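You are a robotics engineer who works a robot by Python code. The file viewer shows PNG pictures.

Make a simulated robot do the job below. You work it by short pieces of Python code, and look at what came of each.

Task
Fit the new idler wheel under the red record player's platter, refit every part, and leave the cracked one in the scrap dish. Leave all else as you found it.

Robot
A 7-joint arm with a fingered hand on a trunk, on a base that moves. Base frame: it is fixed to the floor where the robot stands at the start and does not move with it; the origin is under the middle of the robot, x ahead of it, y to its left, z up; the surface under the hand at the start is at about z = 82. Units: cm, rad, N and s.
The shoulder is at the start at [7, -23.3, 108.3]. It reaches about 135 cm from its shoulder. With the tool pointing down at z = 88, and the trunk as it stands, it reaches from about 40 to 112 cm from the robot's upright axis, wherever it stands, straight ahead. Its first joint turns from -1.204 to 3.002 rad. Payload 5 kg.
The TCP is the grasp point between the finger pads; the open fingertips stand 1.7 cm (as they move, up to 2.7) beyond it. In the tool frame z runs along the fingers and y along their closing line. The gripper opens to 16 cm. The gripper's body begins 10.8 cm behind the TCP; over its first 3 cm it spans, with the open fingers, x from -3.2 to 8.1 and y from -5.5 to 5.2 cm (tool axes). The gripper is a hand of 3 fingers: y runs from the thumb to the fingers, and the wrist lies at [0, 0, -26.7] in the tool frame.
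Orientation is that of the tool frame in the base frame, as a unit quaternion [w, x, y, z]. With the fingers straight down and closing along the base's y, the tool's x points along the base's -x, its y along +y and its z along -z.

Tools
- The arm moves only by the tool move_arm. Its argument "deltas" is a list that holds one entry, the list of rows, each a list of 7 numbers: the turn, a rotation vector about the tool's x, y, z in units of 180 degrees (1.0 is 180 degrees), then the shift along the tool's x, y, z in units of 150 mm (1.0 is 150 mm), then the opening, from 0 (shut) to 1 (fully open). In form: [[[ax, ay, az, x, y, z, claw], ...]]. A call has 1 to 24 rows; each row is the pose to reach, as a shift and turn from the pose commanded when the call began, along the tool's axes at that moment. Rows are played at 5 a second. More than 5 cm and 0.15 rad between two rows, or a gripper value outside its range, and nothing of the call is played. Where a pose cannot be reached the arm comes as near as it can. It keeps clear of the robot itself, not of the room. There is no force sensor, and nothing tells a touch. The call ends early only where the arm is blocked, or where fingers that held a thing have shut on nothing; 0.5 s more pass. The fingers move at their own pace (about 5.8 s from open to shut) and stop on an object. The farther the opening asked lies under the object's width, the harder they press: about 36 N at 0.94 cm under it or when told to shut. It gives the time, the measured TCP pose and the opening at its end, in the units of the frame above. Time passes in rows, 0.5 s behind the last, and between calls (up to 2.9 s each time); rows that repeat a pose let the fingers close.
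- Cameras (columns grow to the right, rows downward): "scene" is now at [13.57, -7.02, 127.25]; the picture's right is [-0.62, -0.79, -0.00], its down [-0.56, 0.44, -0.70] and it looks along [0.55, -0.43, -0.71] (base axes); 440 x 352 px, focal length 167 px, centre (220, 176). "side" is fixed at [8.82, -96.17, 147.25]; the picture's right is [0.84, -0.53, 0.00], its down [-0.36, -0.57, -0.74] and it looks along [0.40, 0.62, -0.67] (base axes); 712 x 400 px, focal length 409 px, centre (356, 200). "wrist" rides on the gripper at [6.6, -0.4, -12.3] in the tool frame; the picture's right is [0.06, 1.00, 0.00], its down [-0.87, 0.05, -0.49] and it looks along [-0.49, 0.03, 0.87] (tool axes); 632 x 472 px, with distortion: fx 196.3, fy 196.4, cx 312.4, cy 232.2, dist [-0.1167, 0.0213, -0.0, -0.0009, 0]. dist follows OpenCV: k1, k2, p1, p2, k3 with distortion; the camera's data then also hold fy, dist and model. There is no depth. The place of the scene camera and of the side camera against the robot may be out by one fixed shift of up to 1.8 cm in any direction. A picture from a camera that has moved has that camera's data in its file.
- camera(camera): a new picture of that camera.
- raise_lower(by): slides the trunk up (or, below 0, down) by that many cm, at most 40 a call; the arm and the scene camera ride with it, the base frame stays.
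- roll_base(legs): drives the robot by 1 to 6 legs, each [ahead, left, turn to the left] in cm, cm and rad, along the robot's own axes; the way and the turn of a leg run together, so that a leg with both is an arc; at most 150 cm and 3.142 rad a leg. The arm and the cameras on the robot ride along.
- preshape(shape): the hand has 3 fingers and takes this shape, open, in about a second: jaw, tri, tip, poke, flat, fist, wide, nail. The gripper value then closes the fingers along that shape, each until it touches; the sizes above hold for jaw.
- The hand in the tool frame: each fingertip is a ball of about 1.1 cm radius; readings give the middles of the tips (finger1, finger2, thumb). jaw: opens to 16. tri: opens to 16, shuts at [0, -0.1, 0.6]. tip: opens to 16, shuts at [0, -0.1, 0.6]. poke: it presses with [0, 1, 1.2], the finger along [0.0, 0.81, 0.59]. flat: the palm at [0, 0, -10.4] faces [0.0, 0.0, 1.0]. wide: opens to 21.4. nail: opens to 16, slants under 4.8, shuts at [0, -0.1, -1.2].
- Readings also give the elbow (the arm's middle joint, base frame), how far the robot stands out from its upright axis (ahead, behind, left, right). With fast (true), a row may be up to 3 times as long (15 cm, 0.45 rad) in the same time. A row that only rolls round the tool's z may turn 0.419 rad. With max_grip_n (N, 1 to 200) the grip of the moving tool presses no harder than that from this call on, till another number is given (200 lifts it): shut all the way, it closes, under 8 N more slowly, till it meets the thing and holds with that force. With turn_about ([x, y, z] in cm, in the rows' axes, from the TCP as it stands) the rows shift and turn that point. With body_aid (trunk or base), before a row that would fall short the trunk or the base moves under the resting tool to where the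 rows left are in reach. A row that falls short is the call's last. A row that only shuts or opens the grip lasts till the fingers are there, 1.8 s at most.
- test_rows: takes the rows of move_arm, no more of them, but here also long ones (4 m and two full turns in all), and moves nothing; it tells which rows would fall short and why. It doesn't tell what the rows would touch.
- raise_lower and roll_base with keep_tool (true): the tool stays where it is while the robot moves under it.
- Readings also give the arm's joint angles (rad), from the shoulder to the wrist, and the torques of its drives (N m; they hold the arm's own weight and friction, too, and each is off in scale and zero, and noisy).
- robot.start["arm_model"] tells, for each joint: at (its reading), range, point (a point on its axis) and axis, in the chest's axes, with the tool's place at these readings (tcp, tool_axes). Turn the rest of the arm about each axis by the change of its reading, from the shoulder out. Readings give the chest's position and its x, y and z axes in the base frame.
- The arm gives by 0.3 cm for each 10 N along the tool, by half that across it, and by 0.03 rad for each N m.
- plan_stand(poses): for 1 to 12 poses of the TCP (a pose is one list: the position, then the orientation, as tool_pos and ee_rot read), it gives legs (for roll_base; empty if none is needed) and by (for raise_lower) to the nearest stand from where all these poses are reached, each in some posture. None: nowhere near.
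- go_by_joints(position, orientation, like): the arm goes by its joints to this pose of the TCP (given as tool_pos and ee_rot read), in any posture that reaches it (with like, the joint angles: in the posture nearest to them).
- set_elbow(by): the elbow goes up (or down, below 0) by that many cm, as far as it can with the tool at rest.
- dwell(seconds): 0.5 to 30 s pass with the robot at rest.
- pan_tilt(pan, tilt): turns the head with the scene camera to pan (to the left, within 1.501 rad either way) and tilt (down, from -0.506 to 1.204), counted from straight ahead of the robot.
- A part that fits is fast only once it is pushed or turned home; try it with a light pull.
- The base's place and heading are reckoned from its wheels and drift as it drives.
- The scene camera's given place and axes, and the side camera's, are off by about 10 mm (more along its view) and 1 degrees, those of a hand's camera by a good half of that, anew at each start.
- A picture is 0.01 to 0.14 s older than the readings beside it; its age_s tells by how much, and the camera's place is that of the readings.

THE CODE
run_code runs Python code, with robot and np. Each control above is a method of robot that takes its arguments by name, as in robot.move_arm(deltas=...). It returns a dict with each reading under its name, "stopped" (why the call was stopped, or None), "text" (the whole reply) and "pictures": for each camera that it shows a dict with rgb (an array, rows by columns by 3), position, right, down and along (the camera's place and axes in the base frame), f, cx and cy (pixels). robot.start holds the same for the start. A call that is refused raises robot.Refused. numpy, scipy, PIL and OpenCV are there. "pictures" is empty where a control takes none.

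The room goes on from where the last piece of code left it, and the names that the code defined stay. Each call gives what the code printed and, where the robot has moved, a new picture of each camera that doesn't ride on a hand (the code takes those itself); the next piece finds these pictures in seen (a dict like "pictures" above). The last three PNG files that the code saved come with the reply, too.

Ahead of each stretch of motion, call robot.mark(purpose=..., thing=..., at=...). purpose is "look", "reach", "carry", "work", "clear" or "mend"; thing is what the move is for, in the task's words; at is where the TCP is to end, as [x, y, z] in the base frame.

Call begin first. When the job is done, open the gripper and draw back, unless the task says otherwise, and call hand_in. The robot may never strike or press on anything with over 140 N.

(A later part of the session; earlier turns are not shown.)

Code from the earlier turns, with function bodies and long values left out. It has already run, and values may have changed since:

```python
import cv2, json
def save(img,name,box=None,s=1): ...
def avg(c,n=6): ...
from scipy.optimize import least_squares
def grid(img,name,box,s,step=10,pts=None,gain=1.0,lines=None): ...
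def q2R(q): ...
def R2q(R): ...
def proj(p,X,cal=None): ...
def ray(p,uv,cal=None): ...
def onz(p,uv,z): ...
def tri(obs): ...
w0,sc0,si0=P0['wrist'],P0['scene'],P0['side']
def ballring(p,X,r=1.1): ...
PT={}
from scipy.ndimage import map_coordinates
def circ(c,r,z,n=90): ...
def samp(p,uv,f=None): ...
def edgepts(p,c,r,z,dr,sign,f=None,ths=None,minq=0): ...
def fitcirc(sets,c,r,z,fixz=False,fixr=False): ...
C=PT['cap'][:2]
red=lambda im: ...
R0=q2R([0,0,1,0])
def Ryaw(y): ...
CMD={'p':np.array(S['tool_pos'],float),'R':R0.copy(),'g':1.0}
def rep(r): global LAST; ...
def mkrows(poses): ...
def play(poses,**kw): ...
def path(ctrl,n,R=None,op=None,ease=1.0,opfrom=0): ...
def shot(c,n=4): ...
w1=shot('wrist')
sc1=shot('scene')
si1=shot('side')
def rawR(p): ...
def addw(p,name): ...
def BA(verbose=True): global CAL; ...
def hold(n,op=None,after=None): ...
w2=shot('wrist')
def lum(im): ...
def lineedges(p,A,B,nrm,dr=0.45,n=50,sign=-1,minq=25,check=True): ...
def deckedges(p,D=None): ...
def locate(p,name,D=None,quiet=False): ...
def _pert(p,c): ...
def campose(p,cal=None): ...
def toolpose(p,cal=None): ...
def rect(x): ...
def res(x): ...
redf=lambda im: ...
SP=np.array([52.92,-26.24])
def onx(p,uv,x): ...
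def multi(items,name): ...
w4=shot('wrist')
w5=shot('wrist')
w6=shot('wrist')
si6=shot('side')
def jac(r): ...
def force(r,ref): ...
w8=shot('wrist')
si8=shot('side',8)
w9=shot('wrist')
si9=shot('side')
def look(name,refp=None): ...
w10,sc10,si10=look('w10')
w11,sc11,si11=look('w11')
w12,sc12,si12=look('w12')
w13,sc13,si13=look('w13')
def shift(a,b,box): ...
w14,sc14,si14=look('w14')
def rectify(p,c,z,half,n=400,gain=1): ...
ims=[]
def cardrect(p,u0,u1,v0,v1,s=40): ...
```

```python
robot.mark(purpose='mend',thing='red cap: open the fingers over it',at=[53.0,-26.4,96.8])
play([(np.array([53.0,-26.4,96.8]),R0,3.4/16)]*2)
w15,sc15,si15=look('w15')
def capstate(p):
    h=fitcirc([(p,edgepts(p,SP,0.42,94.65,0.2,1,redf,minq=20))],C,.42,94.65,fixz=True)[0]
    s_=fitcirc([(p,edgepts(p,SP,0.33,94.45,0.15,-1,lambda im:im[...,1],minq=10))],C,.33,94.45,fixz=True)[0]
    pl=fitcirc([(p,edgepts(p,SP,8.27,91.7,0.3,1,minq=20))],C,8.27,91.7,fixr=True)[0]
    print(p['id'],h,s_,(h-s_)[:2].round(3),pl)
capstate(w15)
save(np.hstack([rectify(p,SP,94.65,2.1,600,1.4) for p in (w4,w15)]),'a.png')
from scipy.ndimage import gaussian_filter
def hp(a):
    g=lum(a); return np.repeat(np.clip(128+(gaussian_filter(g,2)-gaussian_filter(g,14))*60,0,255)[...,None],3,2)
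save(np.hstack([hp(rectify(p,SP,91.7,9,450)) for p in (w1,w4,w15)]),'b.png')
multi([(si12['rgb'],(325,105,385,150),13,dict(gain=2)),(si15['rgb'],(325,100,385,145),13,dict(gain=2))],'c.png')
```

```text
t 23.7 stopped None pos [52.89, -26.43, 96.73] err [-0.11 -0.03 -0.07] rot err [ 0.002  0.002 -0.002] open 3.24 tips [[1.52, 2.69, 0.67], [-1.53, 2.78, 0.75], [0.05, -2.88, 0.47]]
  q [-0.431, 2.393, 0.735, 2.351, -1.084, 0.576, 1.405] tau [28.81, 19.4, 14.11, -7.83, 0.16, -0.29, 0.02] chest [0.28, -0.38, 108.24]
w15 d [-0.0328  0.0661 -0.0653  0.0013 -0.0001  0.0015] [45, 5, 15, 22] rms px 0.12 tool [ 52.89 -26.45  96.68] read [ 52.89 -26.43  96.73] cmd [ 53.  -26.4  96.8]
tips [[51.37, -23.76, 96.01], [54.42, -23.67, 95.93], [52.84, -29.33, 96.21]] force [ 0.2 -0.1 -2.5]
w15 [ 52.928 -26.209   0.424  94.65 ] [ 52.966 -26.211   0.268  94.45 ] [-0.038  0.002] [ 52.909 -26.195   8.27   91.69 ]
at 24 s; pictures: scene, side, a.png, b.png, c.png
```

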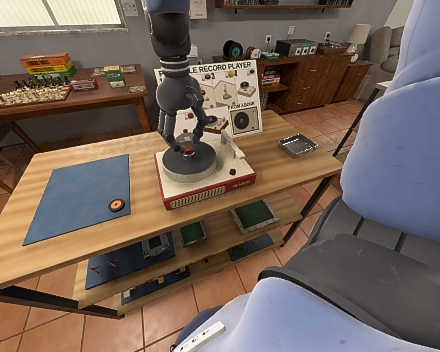

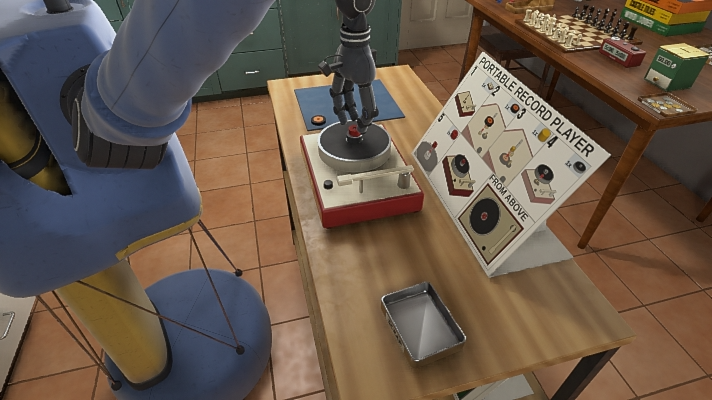

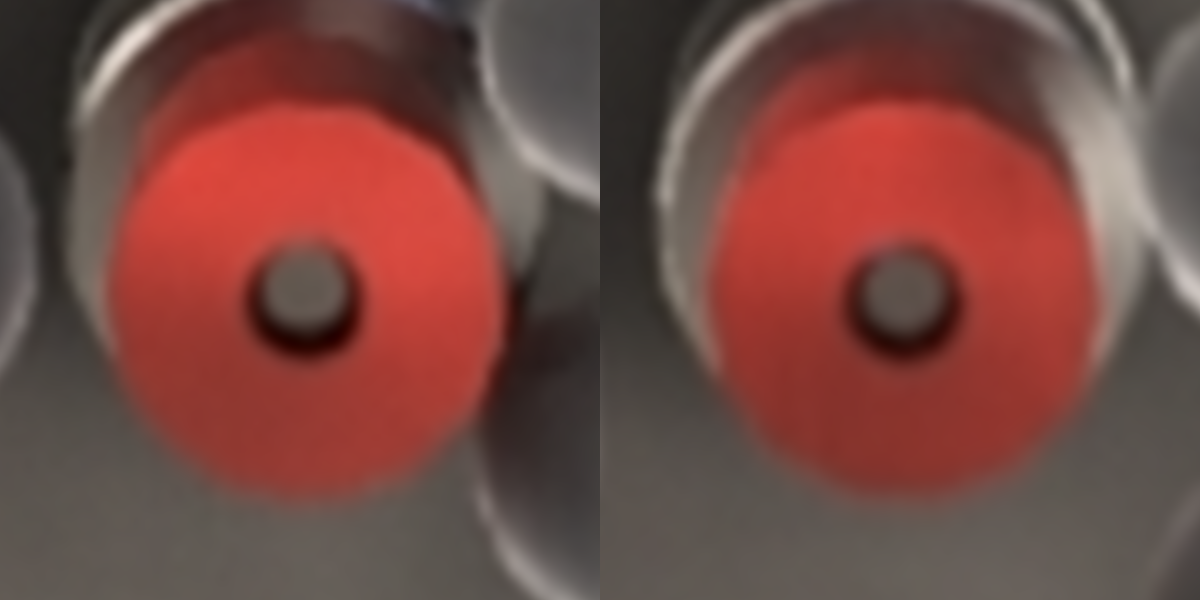

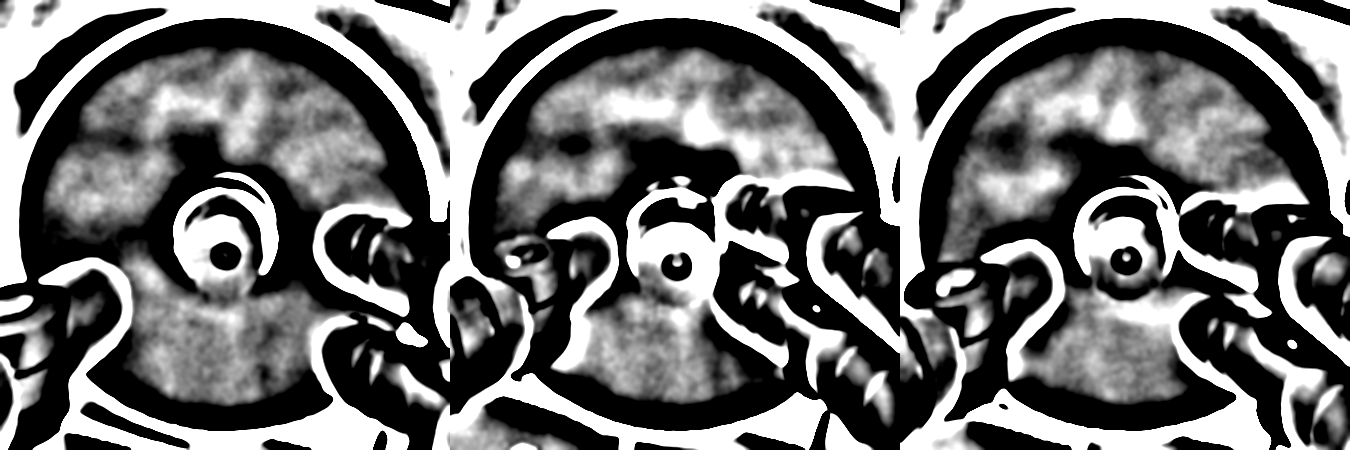

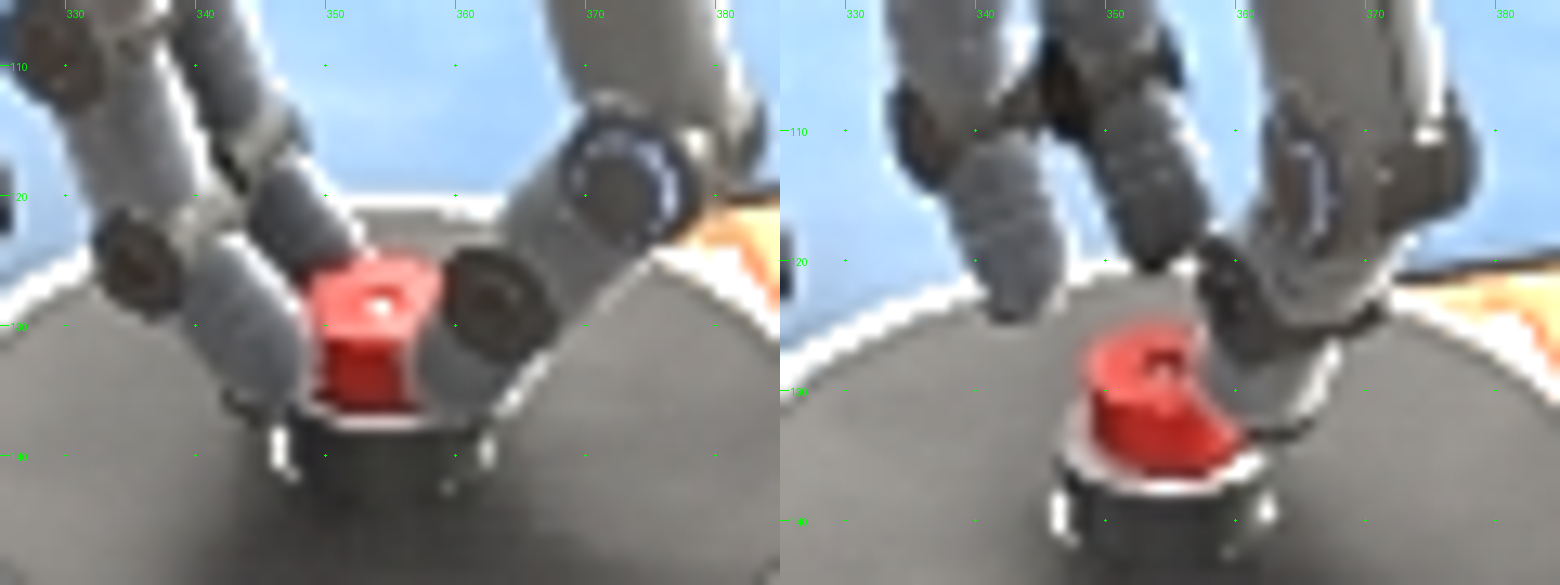

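```python
def polar(p,z=91.7,r0=4.0,r1=7.8):
    rs=np.linspace(r0,r1,60);th=np.radians(np.arange(0,360,0.5));Rr,Th=np.meshgrid(rs,th,indexing='ij')
    uv=proj(p,np.c_[52.91+(Rr*np.cos(Th)).ravel(),-26.22+(Rr*np.sin(Th)).ravel(),np.full(Rr.size,z)])
    g=samp(p,uv).reshape(Rr.shape); return gaussian_filter(g,1.5)-gaussian_filter(g,6)
A=polar(w4)
for p in (w1,w2,w5,w8,w9,w11,w12,w13,w15):
    B=polar(p); cs=[np.corrcoef(A[8:-8,260:460].ravel(),np.clip(np.roll(B,-k,1)[8:-8,260:460],-2,2).ravel())[0,1] for k in range(-70,71)]
    print(p['id'],(np.argmax(cs)-70)*.5,round(max(cs),2))
for p in (w2,w4,w5,w6,w8,w9,w11,w12,w13,w15):
    uv=edgepts(p,SP,8.27,91.7,0.3,1,minq=20,ths=np.linspace(0,6.28,240)); t,d=ray(p,uv)
    def res(x):
        n=np.array([x[3],x[4],1.]);c=x[:3];X=t+d*(((c-t)@n)/(d@n))[:,None];return np.linalg.norm(X-c,axis=1)-8.27
    s=least_squares(res,[52.91,-26.22,91.7,0,0],loss='cauchy',f_scale=0.02);print(p['id'],s.x.round(4),np.median(abs(s.fun)).round(4))
si15=shot('side',16);sc15=shot('scene',16)
multi([(si15['rgb'],(330,100,380,145),15,dict(gain=2.2)),(sc15['rgb'],(165,120,210,165),15,dict(gain=2.2))],'c.png')
```

```text
w1 -0.5 0.76
w2 0.0 0.84
w5 0.5 0.87
w8 1.0 0.83
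w9 2.0 0.8
w11 2.0 0.85
w12 -23.5 0.17
w13 -4.0 0.48
w15 11.5 0.58
w2 [ 52.9056 -26.244   91.6959  -0.0023  -0.0033] 0.0065
w4 [ 52.9117 -26.1988  91.6944  -0.0023   0.0007] 0.006
w5 [ 52.9034 -26.225   91.6985  -0.0042  -0.0045] 0.0063
w6 [ 52.9005 -26.2211  91.6957  -0.0038   0.001 ] 0.007
w8 [ 52.9239 -26.2566  91.6939   0.0013  -0.0029] 0.0057
w9 [ 52.9169 -26.2351  91.6979   0.0062  -0.008 ] 0.0061
w11 [ 52.9013 -26.2389  91.6848  -0.0007   0.0005] 0.0072
w12 [ 52.9261 -26.251   91.69     0.0029   0.0016] 0.0058
w13 [ 52.9048 -26.2649  91.6899  -0.0002  -0.0023] 0.0072
w15 [ 52.9099 -26.1903  91.6873  -0.0005   0.0022] 0.0067
at 24 s; pictures: c.png
```

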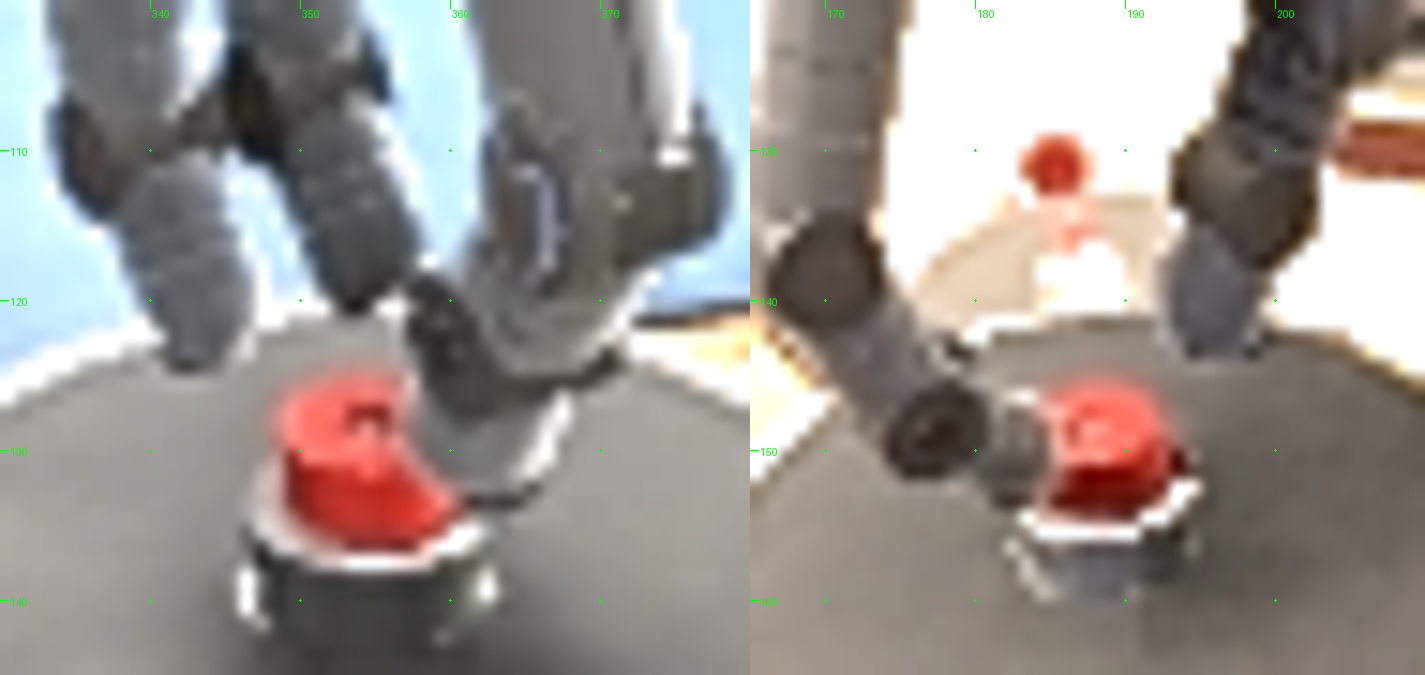

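```python
save(np.hstack([cardrect(p,0.49,0.76,0.1,0.56,55) for p in (w1,w4,w15)]),'a.png')
save(np.hstack([cardrect(w0,0.02,0.52,0.1,0.56,45),cardrect(si15,0.49,0.99,0.1,0.56,45)[:,:900]]),'b.png')
grid(w15['rgb'],'c.png',(120,0,450,200),4.5,step=0,gain=1.2)
```

```text
at 24 s; pictures: a.png, b.png, c.png
```

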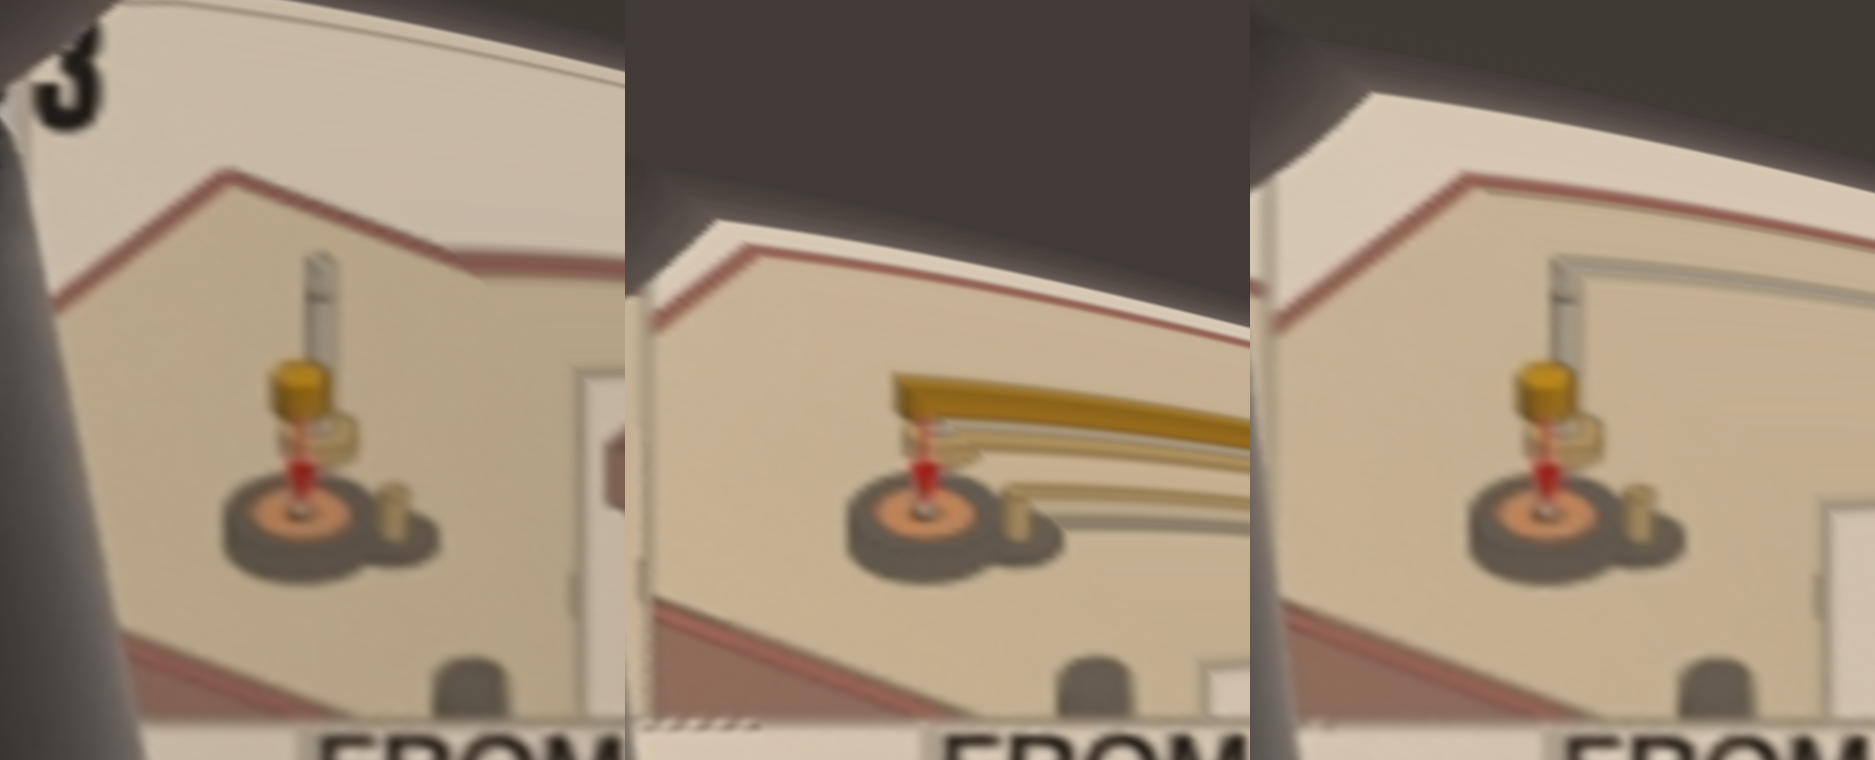

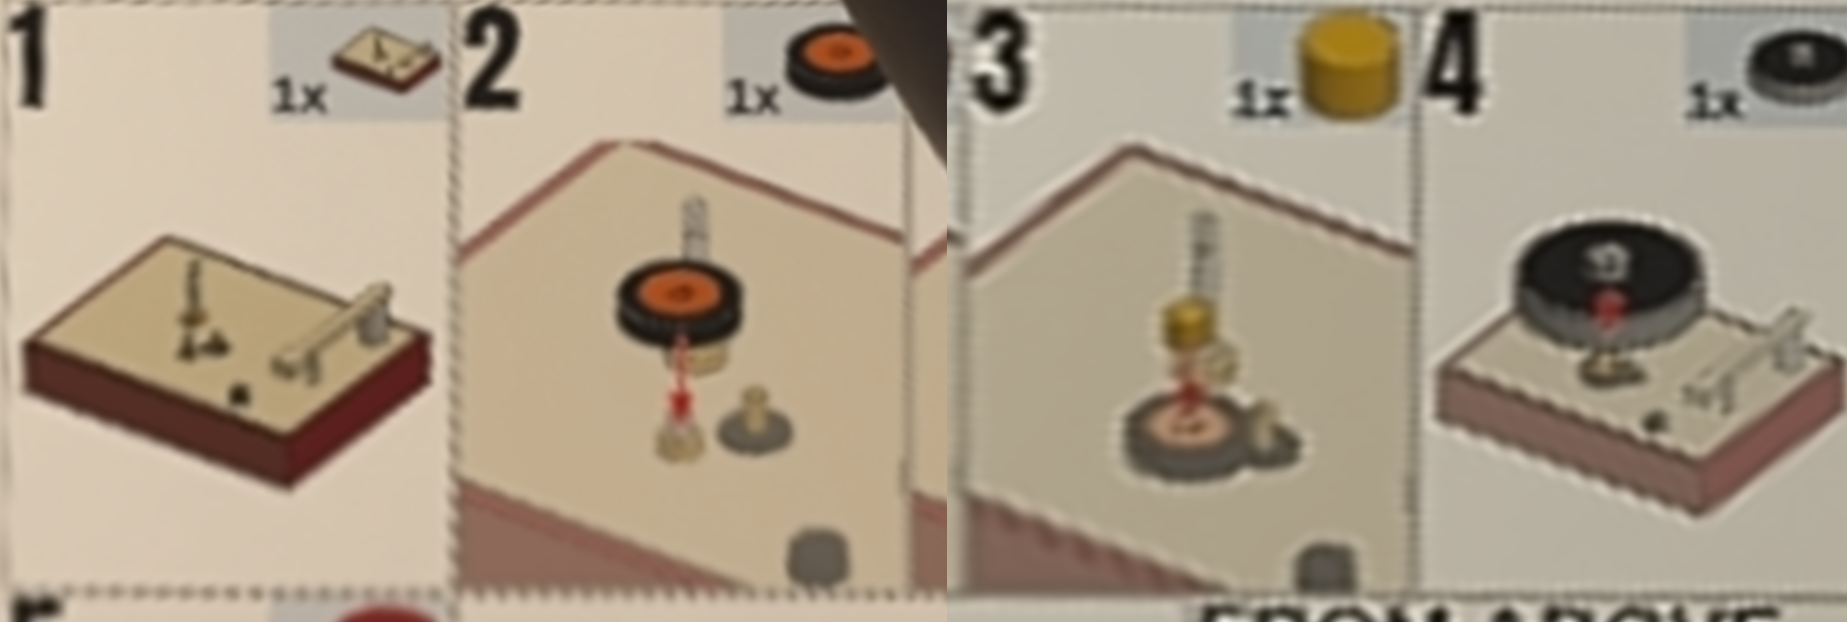

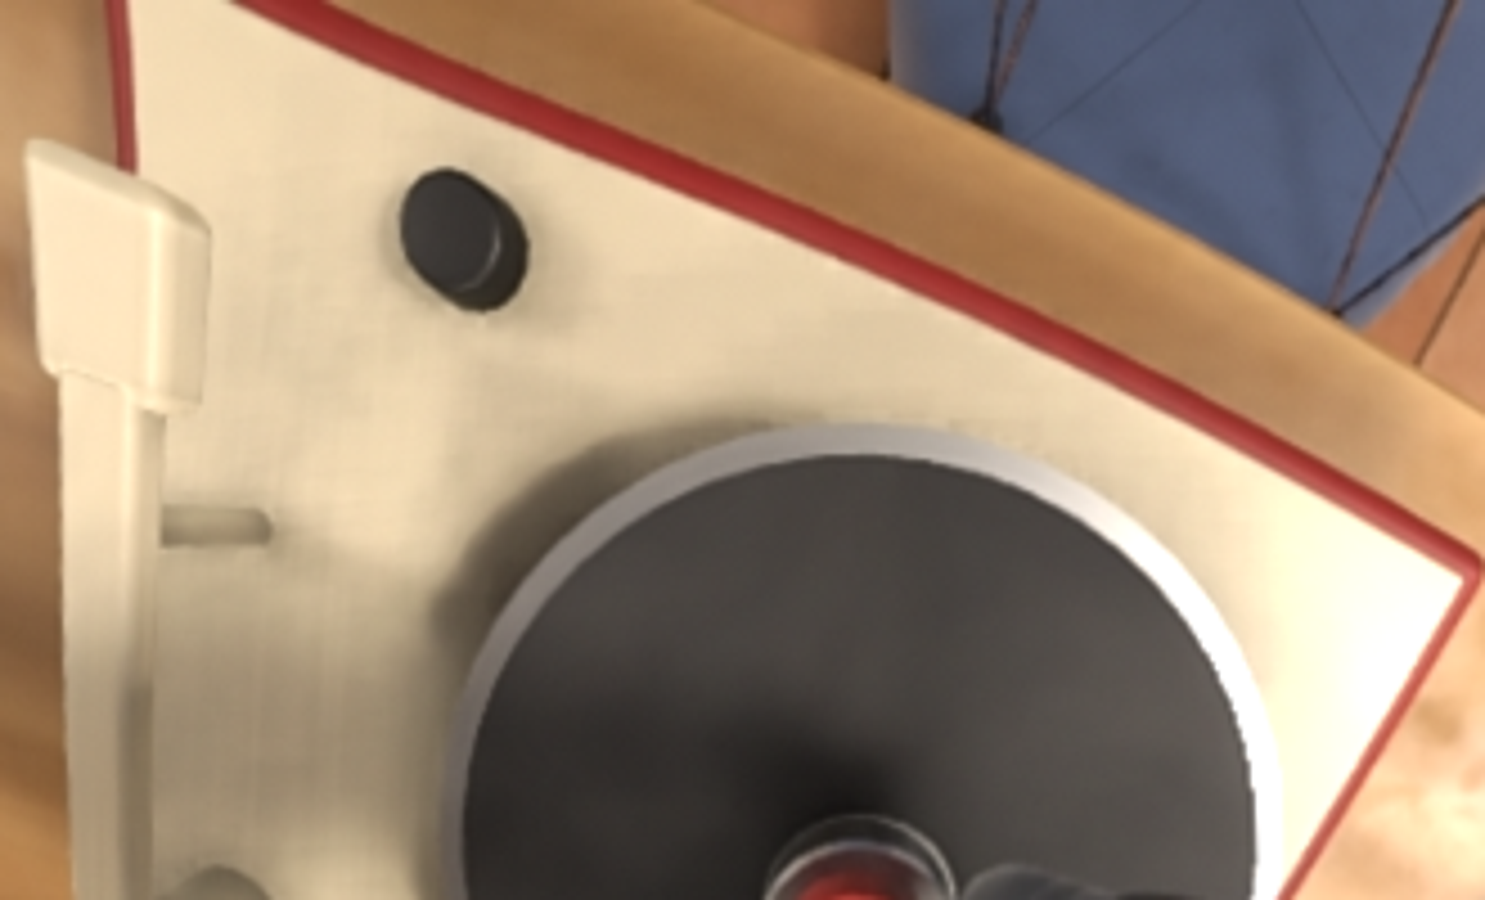

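```python
robot.mark(purpose='mend',thing='red cap: take it with the nail pinch',at=[53.0,-26.4,96.8])
r=robot.preshape(shape='nail');CMD['g']=1.0;rep(r);print(r['text'])
w16,sc16,si16=look('w16')
grid(w16['rgb'],'a.png',(100,120,520,400),3,step=20,gain=1.4)
```

```text
t 24.6 stopped None pos [52.89, -26.43, 96.73] err [-0.11 -0.03 -0.07] rot err [ 0.002  0.002 -0.002] open 15.98 tips [[1.54, 8.92, 0.72], [-1.48, 8.96, 0.7], [-0.02, -9.08, 0.61]]
  q [-0.431, 2.393, 0.735, 2.351, -1.084, 0.576, 1.405] tau [29.77, 18.7, 13.93, -9.47, 0.32, -0.22, -0.01] chest [0.28, -0.38, 108.24]
time: 24.6
tool_pos: [52.89, -26.43, 96.73]
ee_rot: [-0.001, 0.001, 1.0, 0.001]
opening: 15.98
shape: nail
fingertips: [[1.54, 8.92, 0.72], [-1.48, 8.96, 0.7], [-0.02, -9.08, 0.61]]
joint angles: [-0.431, 2.393, 0.735, 2.351, -1.084, 0.576, 1.405]
joint torques: [29.77, 18.7, 13.93, -9.47, 0.32, -0.22, -0.01]
elbow: [27.36, -59.79, 145.99]
trunk travel left (down, up): [-47.3, 46.7]
robot x, y, heading: [-0.02, -0.22, 0.001]
stands out: [58.7, 28.0, 28.0, 70.1]
chest position: [0.28, -0.38, 108.24]
chest axes: [[1.0, 0.0, -0.0029], [0.0, 1.0, 0.0042], [0.0029, -0.0042, 1.0]]
head pan, tilt: [-0.667, 0.789]
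w16 d [-0.0282  0.0674 -0.0658  0.0013  0.0002  0.0013] [45, 5, 18, 33] rms px 0.21 tool [ 52.91 -26.45  96.68] read [ 52.89 -26.43  96.73] cmd [ 53.  -26.4  96.8]
tips [[51.37, -17.53, 95.97], [54.39, -17.49, 95.98], [52.92, -35.53, 96.06]] force [0.2 0.2 0.5]
at 25 s; pictures: scene, side, a.png
```

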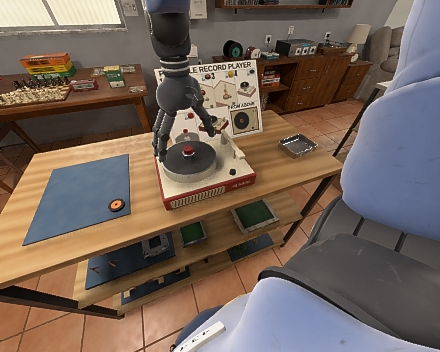

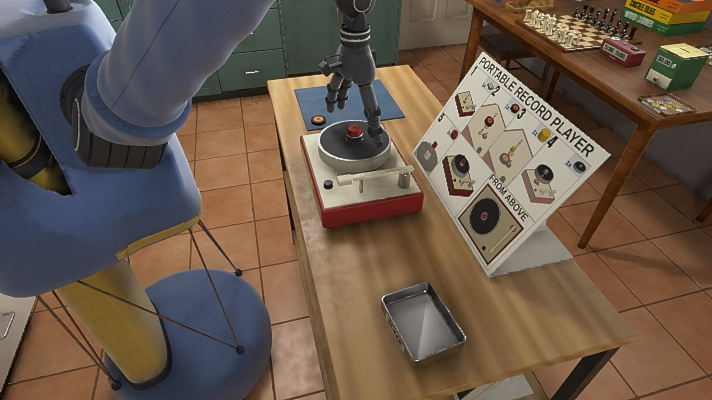

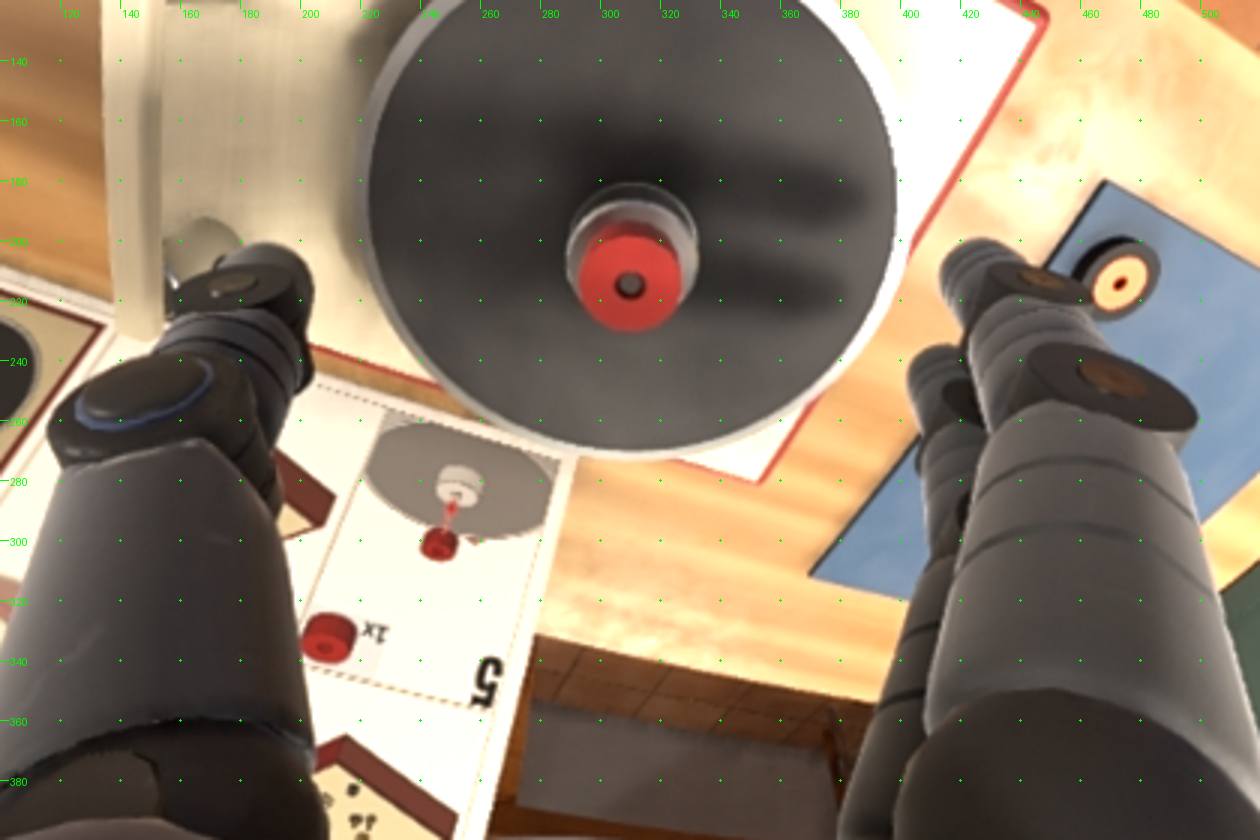

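```python
play(hold(3,3.6))
w17,sc17,si17=look('w17')
grid(w17['rgb'],'a.png',(180,150,440,340),5,step=20,gain=1.5)
multi([(si17['rgb'],(320,85,390,150),11,dict(gain=2)),(sc17['rgb'],(150,105,220,170),11,dict(gain=2))],'c.png')
```

```text
t 27.6 stopped None pos [52.9, -26.43, 96.73] err [-0.1  -0.03 -0.07] rot err [ 0.002  0.002 -0.002] open 3.51 tips [[1.53, 2.79, -1.16], [-1.53, 2.81, -1.2], [-0.03, -3.02, -1.25]]
  q [-0.431, 2.393, 0.735, 2.351, -1.084, 0.576, 1.405] tau [29.16, 18.7, 13.96, -8.67, 0.21, -0.31, 0.01] chest [0.28, -0.38, 108.24]
w17 d [-0.0293  0.0629 -0.0674  0.0014  0.      0.0015] [45, 5, 12, 21] rms px 0.12 tool [ 52.91 -26.45  96.68] read [ 52.9  -26.43  96.73] cmd [ 53.  -26.4  96.8]
tips [[51.38, -23.66, 97.84], [54.44, -23.64, 97.88], [52.94, -29.47, 97.92]] force [ 0.4 -0.1 -1.2]
at 28 s; pictures: scene, side, a.png, c.png
```

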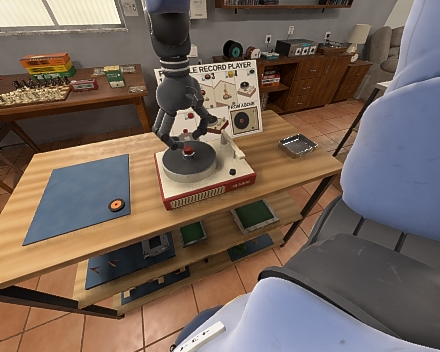

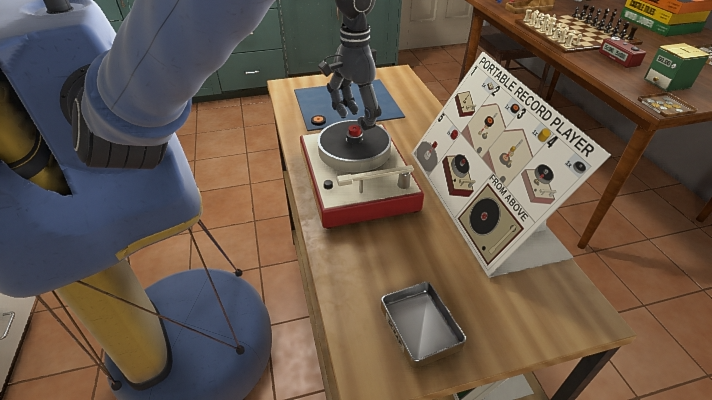

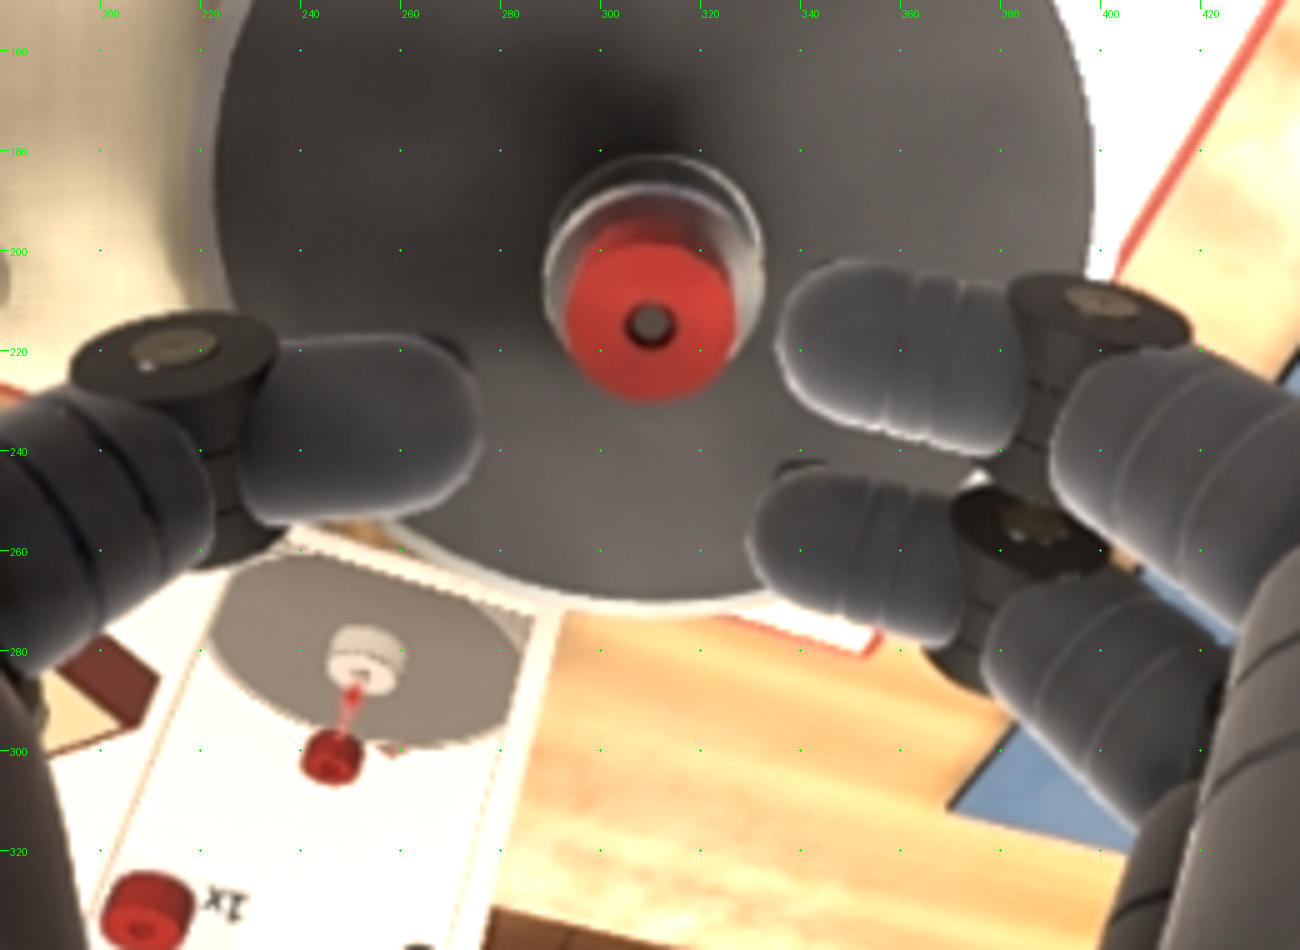

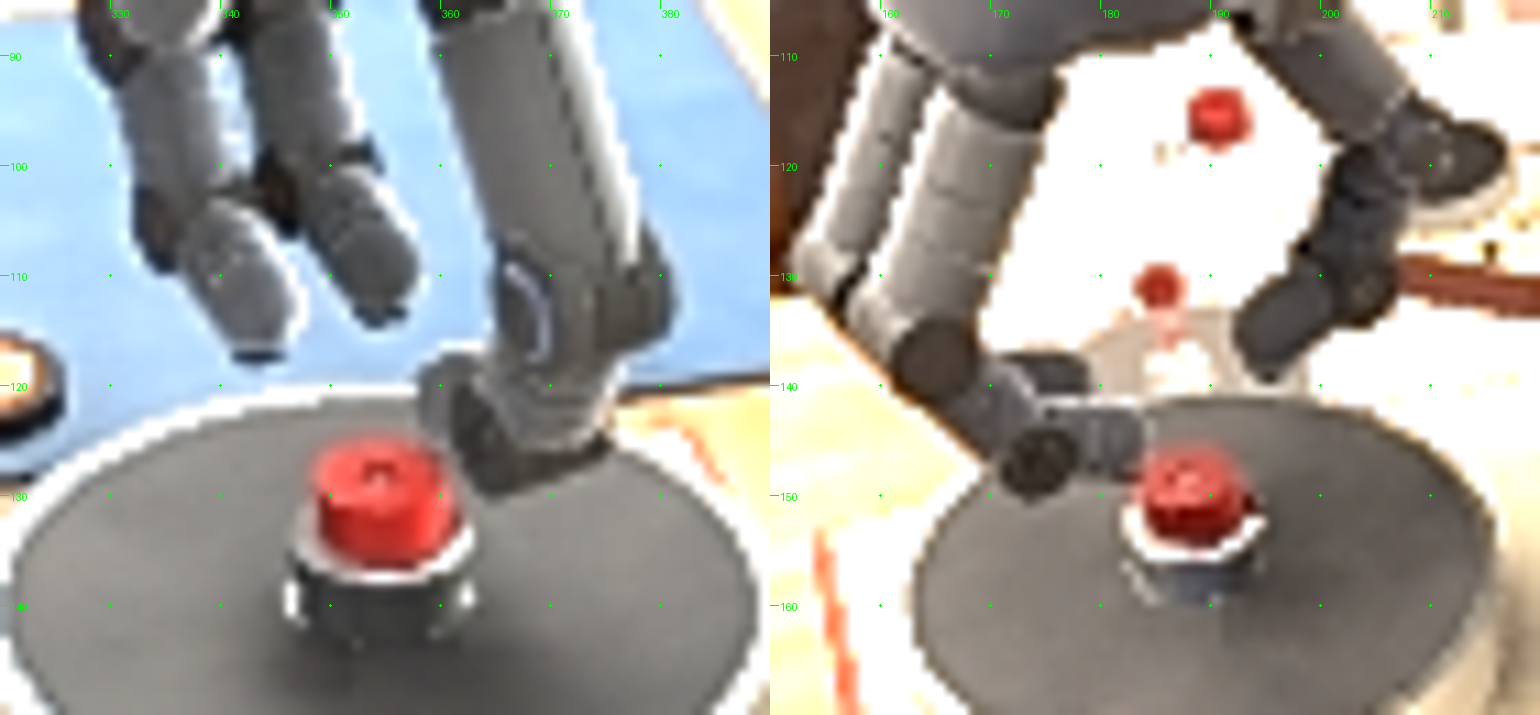

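```python
robot.mark(purpose='mend',thing='red cap: take it with the nail pinch',at=[53.0,-26.35,93.2])
play(path([[53.0,-26.35,93.2]],7,op=2.6))
w18,sc18,si18=look('w18')
grid(w18['rgb'],'a.png',(220,170,400,300),7,step=20,gain=1.5)
multi([(si18['rgb'],(320,95,390,160),11,dict(gain=2)),(sc18['rgb'],(150,115,220,180),11,dict(gain=2))],'c.png')
```

```text
t 29.3 stopped None pos [52.94, -26.42, 93.28] err [-0.06 -0.07  0.08] rot err [ 0.     0.002 -0.002] open 2.45 tips [[1.48, 2.19, -1.31], [-1.48, 2.29, -1.15], [0.04, -2.44, -1.29]]
  q [-0.489, 2.389, 0.726, 2.374, -1.063, 0.503, 1.426] tau [31.13, 18.92, 14.06, -8.11, 0.18, -0.04, -0.06] chest [0.3, -0.39, 108.22]
w18 d [ 0.0264  0.0857 -0.1091  0.0027  0.0002  0.0005] [37, 0, 1, 22] rms px 0.06 tool [ 52.85 -26.47  93.15] read [ 52.94 -26.42  93.28] cmd [ 53.   -26.35  93.2 ]
tips [[51.37, -24.28, 94.46], [54.33, -24.18, 94.3], [52.81, -28.91, 94.44]] force [-0.8 -0.1  0.5]
at 29 s; pictures: scene, side, a.png, c.png
```

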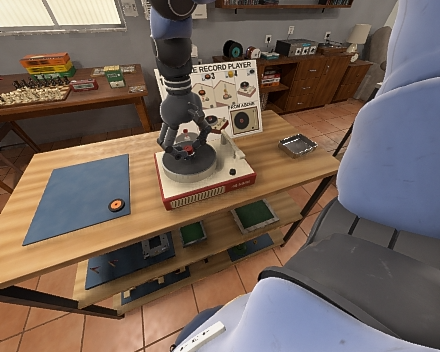

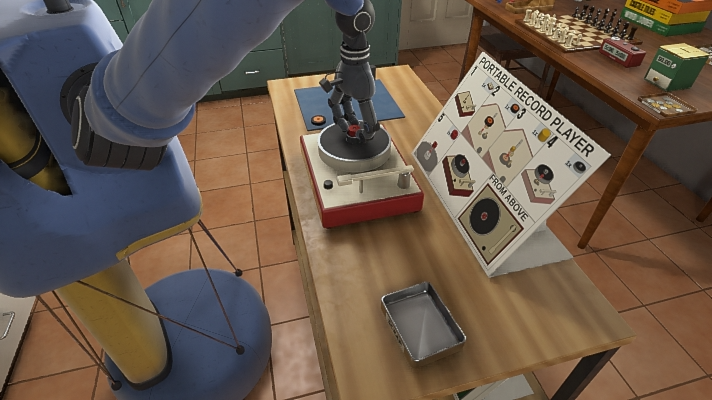

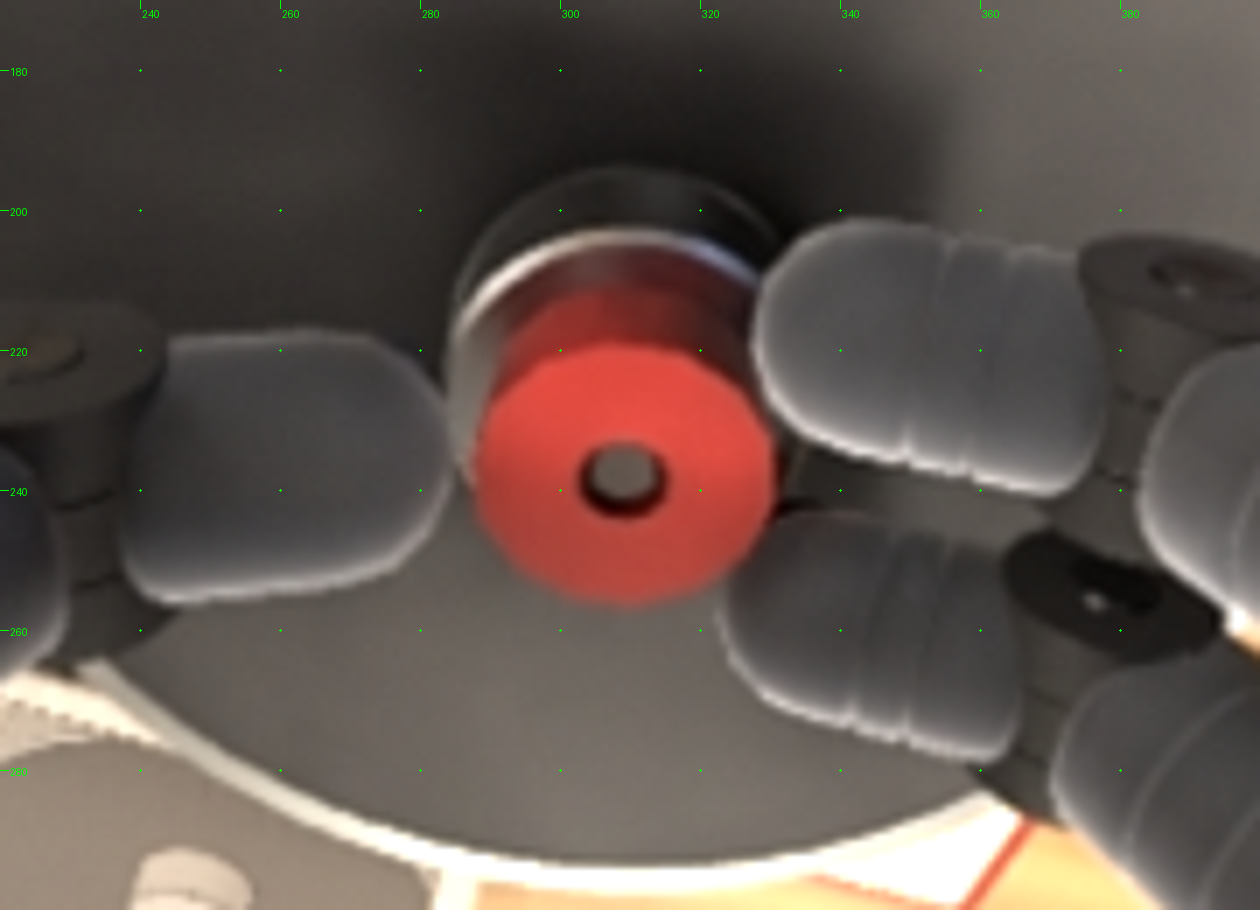

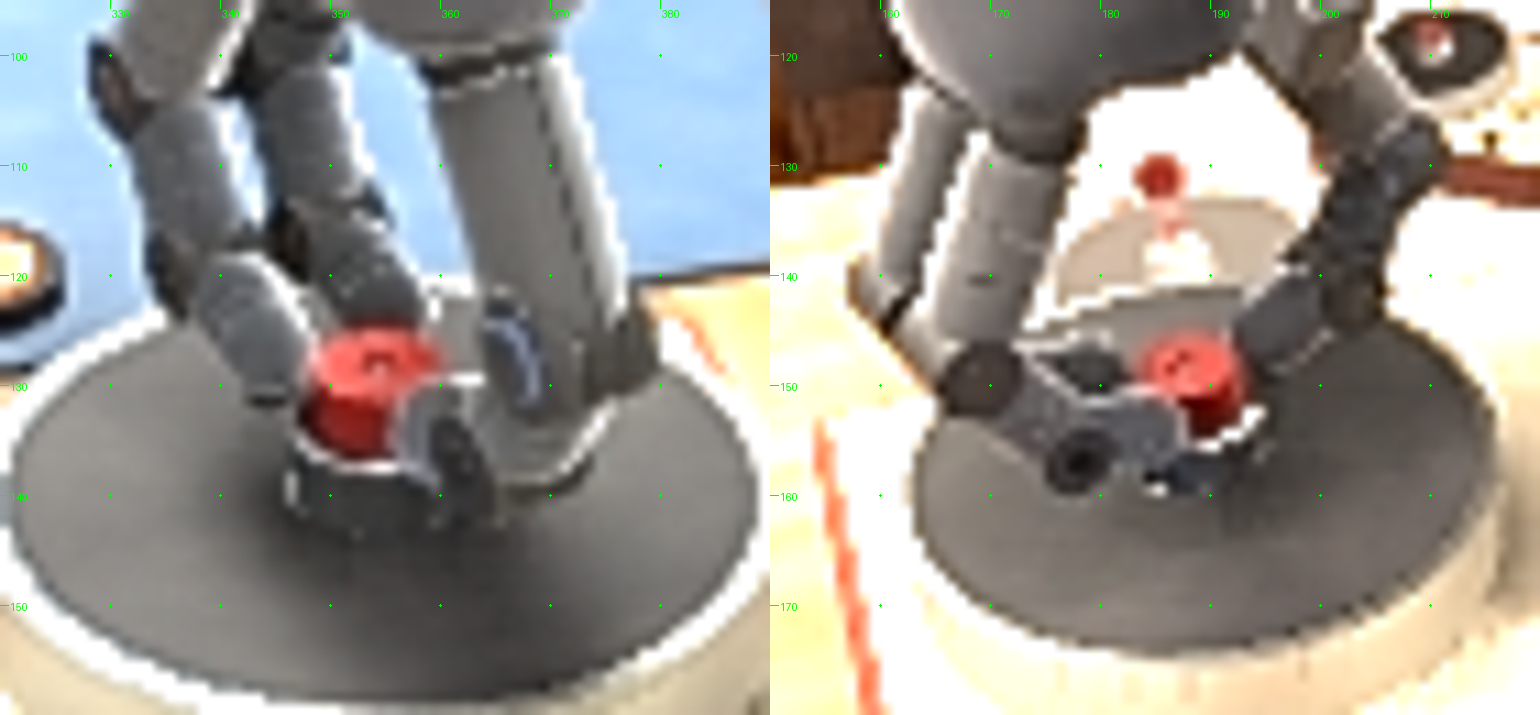

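```python
def platter(p):
    uv=edgepts(p,SP,8.27,91.7,0.4,1,minq=20,ths=np.linspace(0,6.28,240)); t,d=ray(p,uv)
    def res(x):
        n=np.array([x[3],x[4],1.]);c=x[:3];X=t+d*(((c-t)@n)/(d@n))[:,None];return np.linalg.norm(X-c,axis=1)-8.27
    s=least_squares(res,[52.91,-26.22,91.7,0,0],loss='cauchy',f_scale=0.02);print('platter',p['id'],s.x.round(4),np.median(abs(s.fun)).round(4))
platter(w18);capstate(w18)
a=[(np.array([53.05,-26.33,93.15]),R0,0.0)]
play(a*3+[(np.array([53.05,-26.33,93.0]),R0,0.0)]*2)
w19,sc19,si19=look('w19');platter(w19);capstate(w19)
grid(w19['rgb'],'a.png',(220,170,400,300),7,step=20,gain=1.5)
multi([(si19['rgb'],(320,95,390,160),11,dict(gain=2)),(sc19['rgb'],(150,115,220,180),11,dict(gain=2))],'c.png')
```

```text
platter w18 [ 52.8946 -26.2193  91.6988  -0.0022  -0.0005] 0.005
w18 [ 52.914 -26.233   0.416  94.65 ] [ 52.961 -26.231   0.28   94.45 ] [-0.047 -0.002] [ 52.898 -26.214   8.27   91.704]
t 31.1 stopped None pos [53.08, -26.29, 93.14] err [0.03 0.04 0.14] rot err [0.008 0.    0.   ] open 1.64 tips [[1.48, 1.91, -1.24], [-1.49, 1.81, -1.22], [0.03, -2.0, -1.39]]
  q [-0.489, 2.384, 0.724, 2.374, -1.058, 0.499, 1.424] tau [27.87, 18.97, 13.23, -6.5, 0.62, 0.26, 0.04] chest [0.29, -0.39, 108.23]
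w19 d [ 0.0071  0.1311  0.0523  0.0025 -0.0002  0.0017] [36, 0, 4, 21] rms px 0.06 tool [ 52.93 -26.42  93.1 ] read [ 53.08 -26.29  93.14] cmd [ 53.05 -26.33  93.  ]
tips [[51.45, -24.52, 94.36], [54.42, -24.61, 94.34], [52.9, -28.43, 94.48]] force [-1.6  1.5 -4.7]
platter w19 [ 52.8972 -26.2117  91.6936  -0.0015  -0.0003] 0.006
w19 [ 52.916 -26.221   0.415  94.65 ] [ 52.954 -26.223   0.281  94.45 ] [-0.038  0.002] [ 52.9   -26.212   8.27   91.696]
at 31 s; pictures: scene, side, a.png, c.png
```

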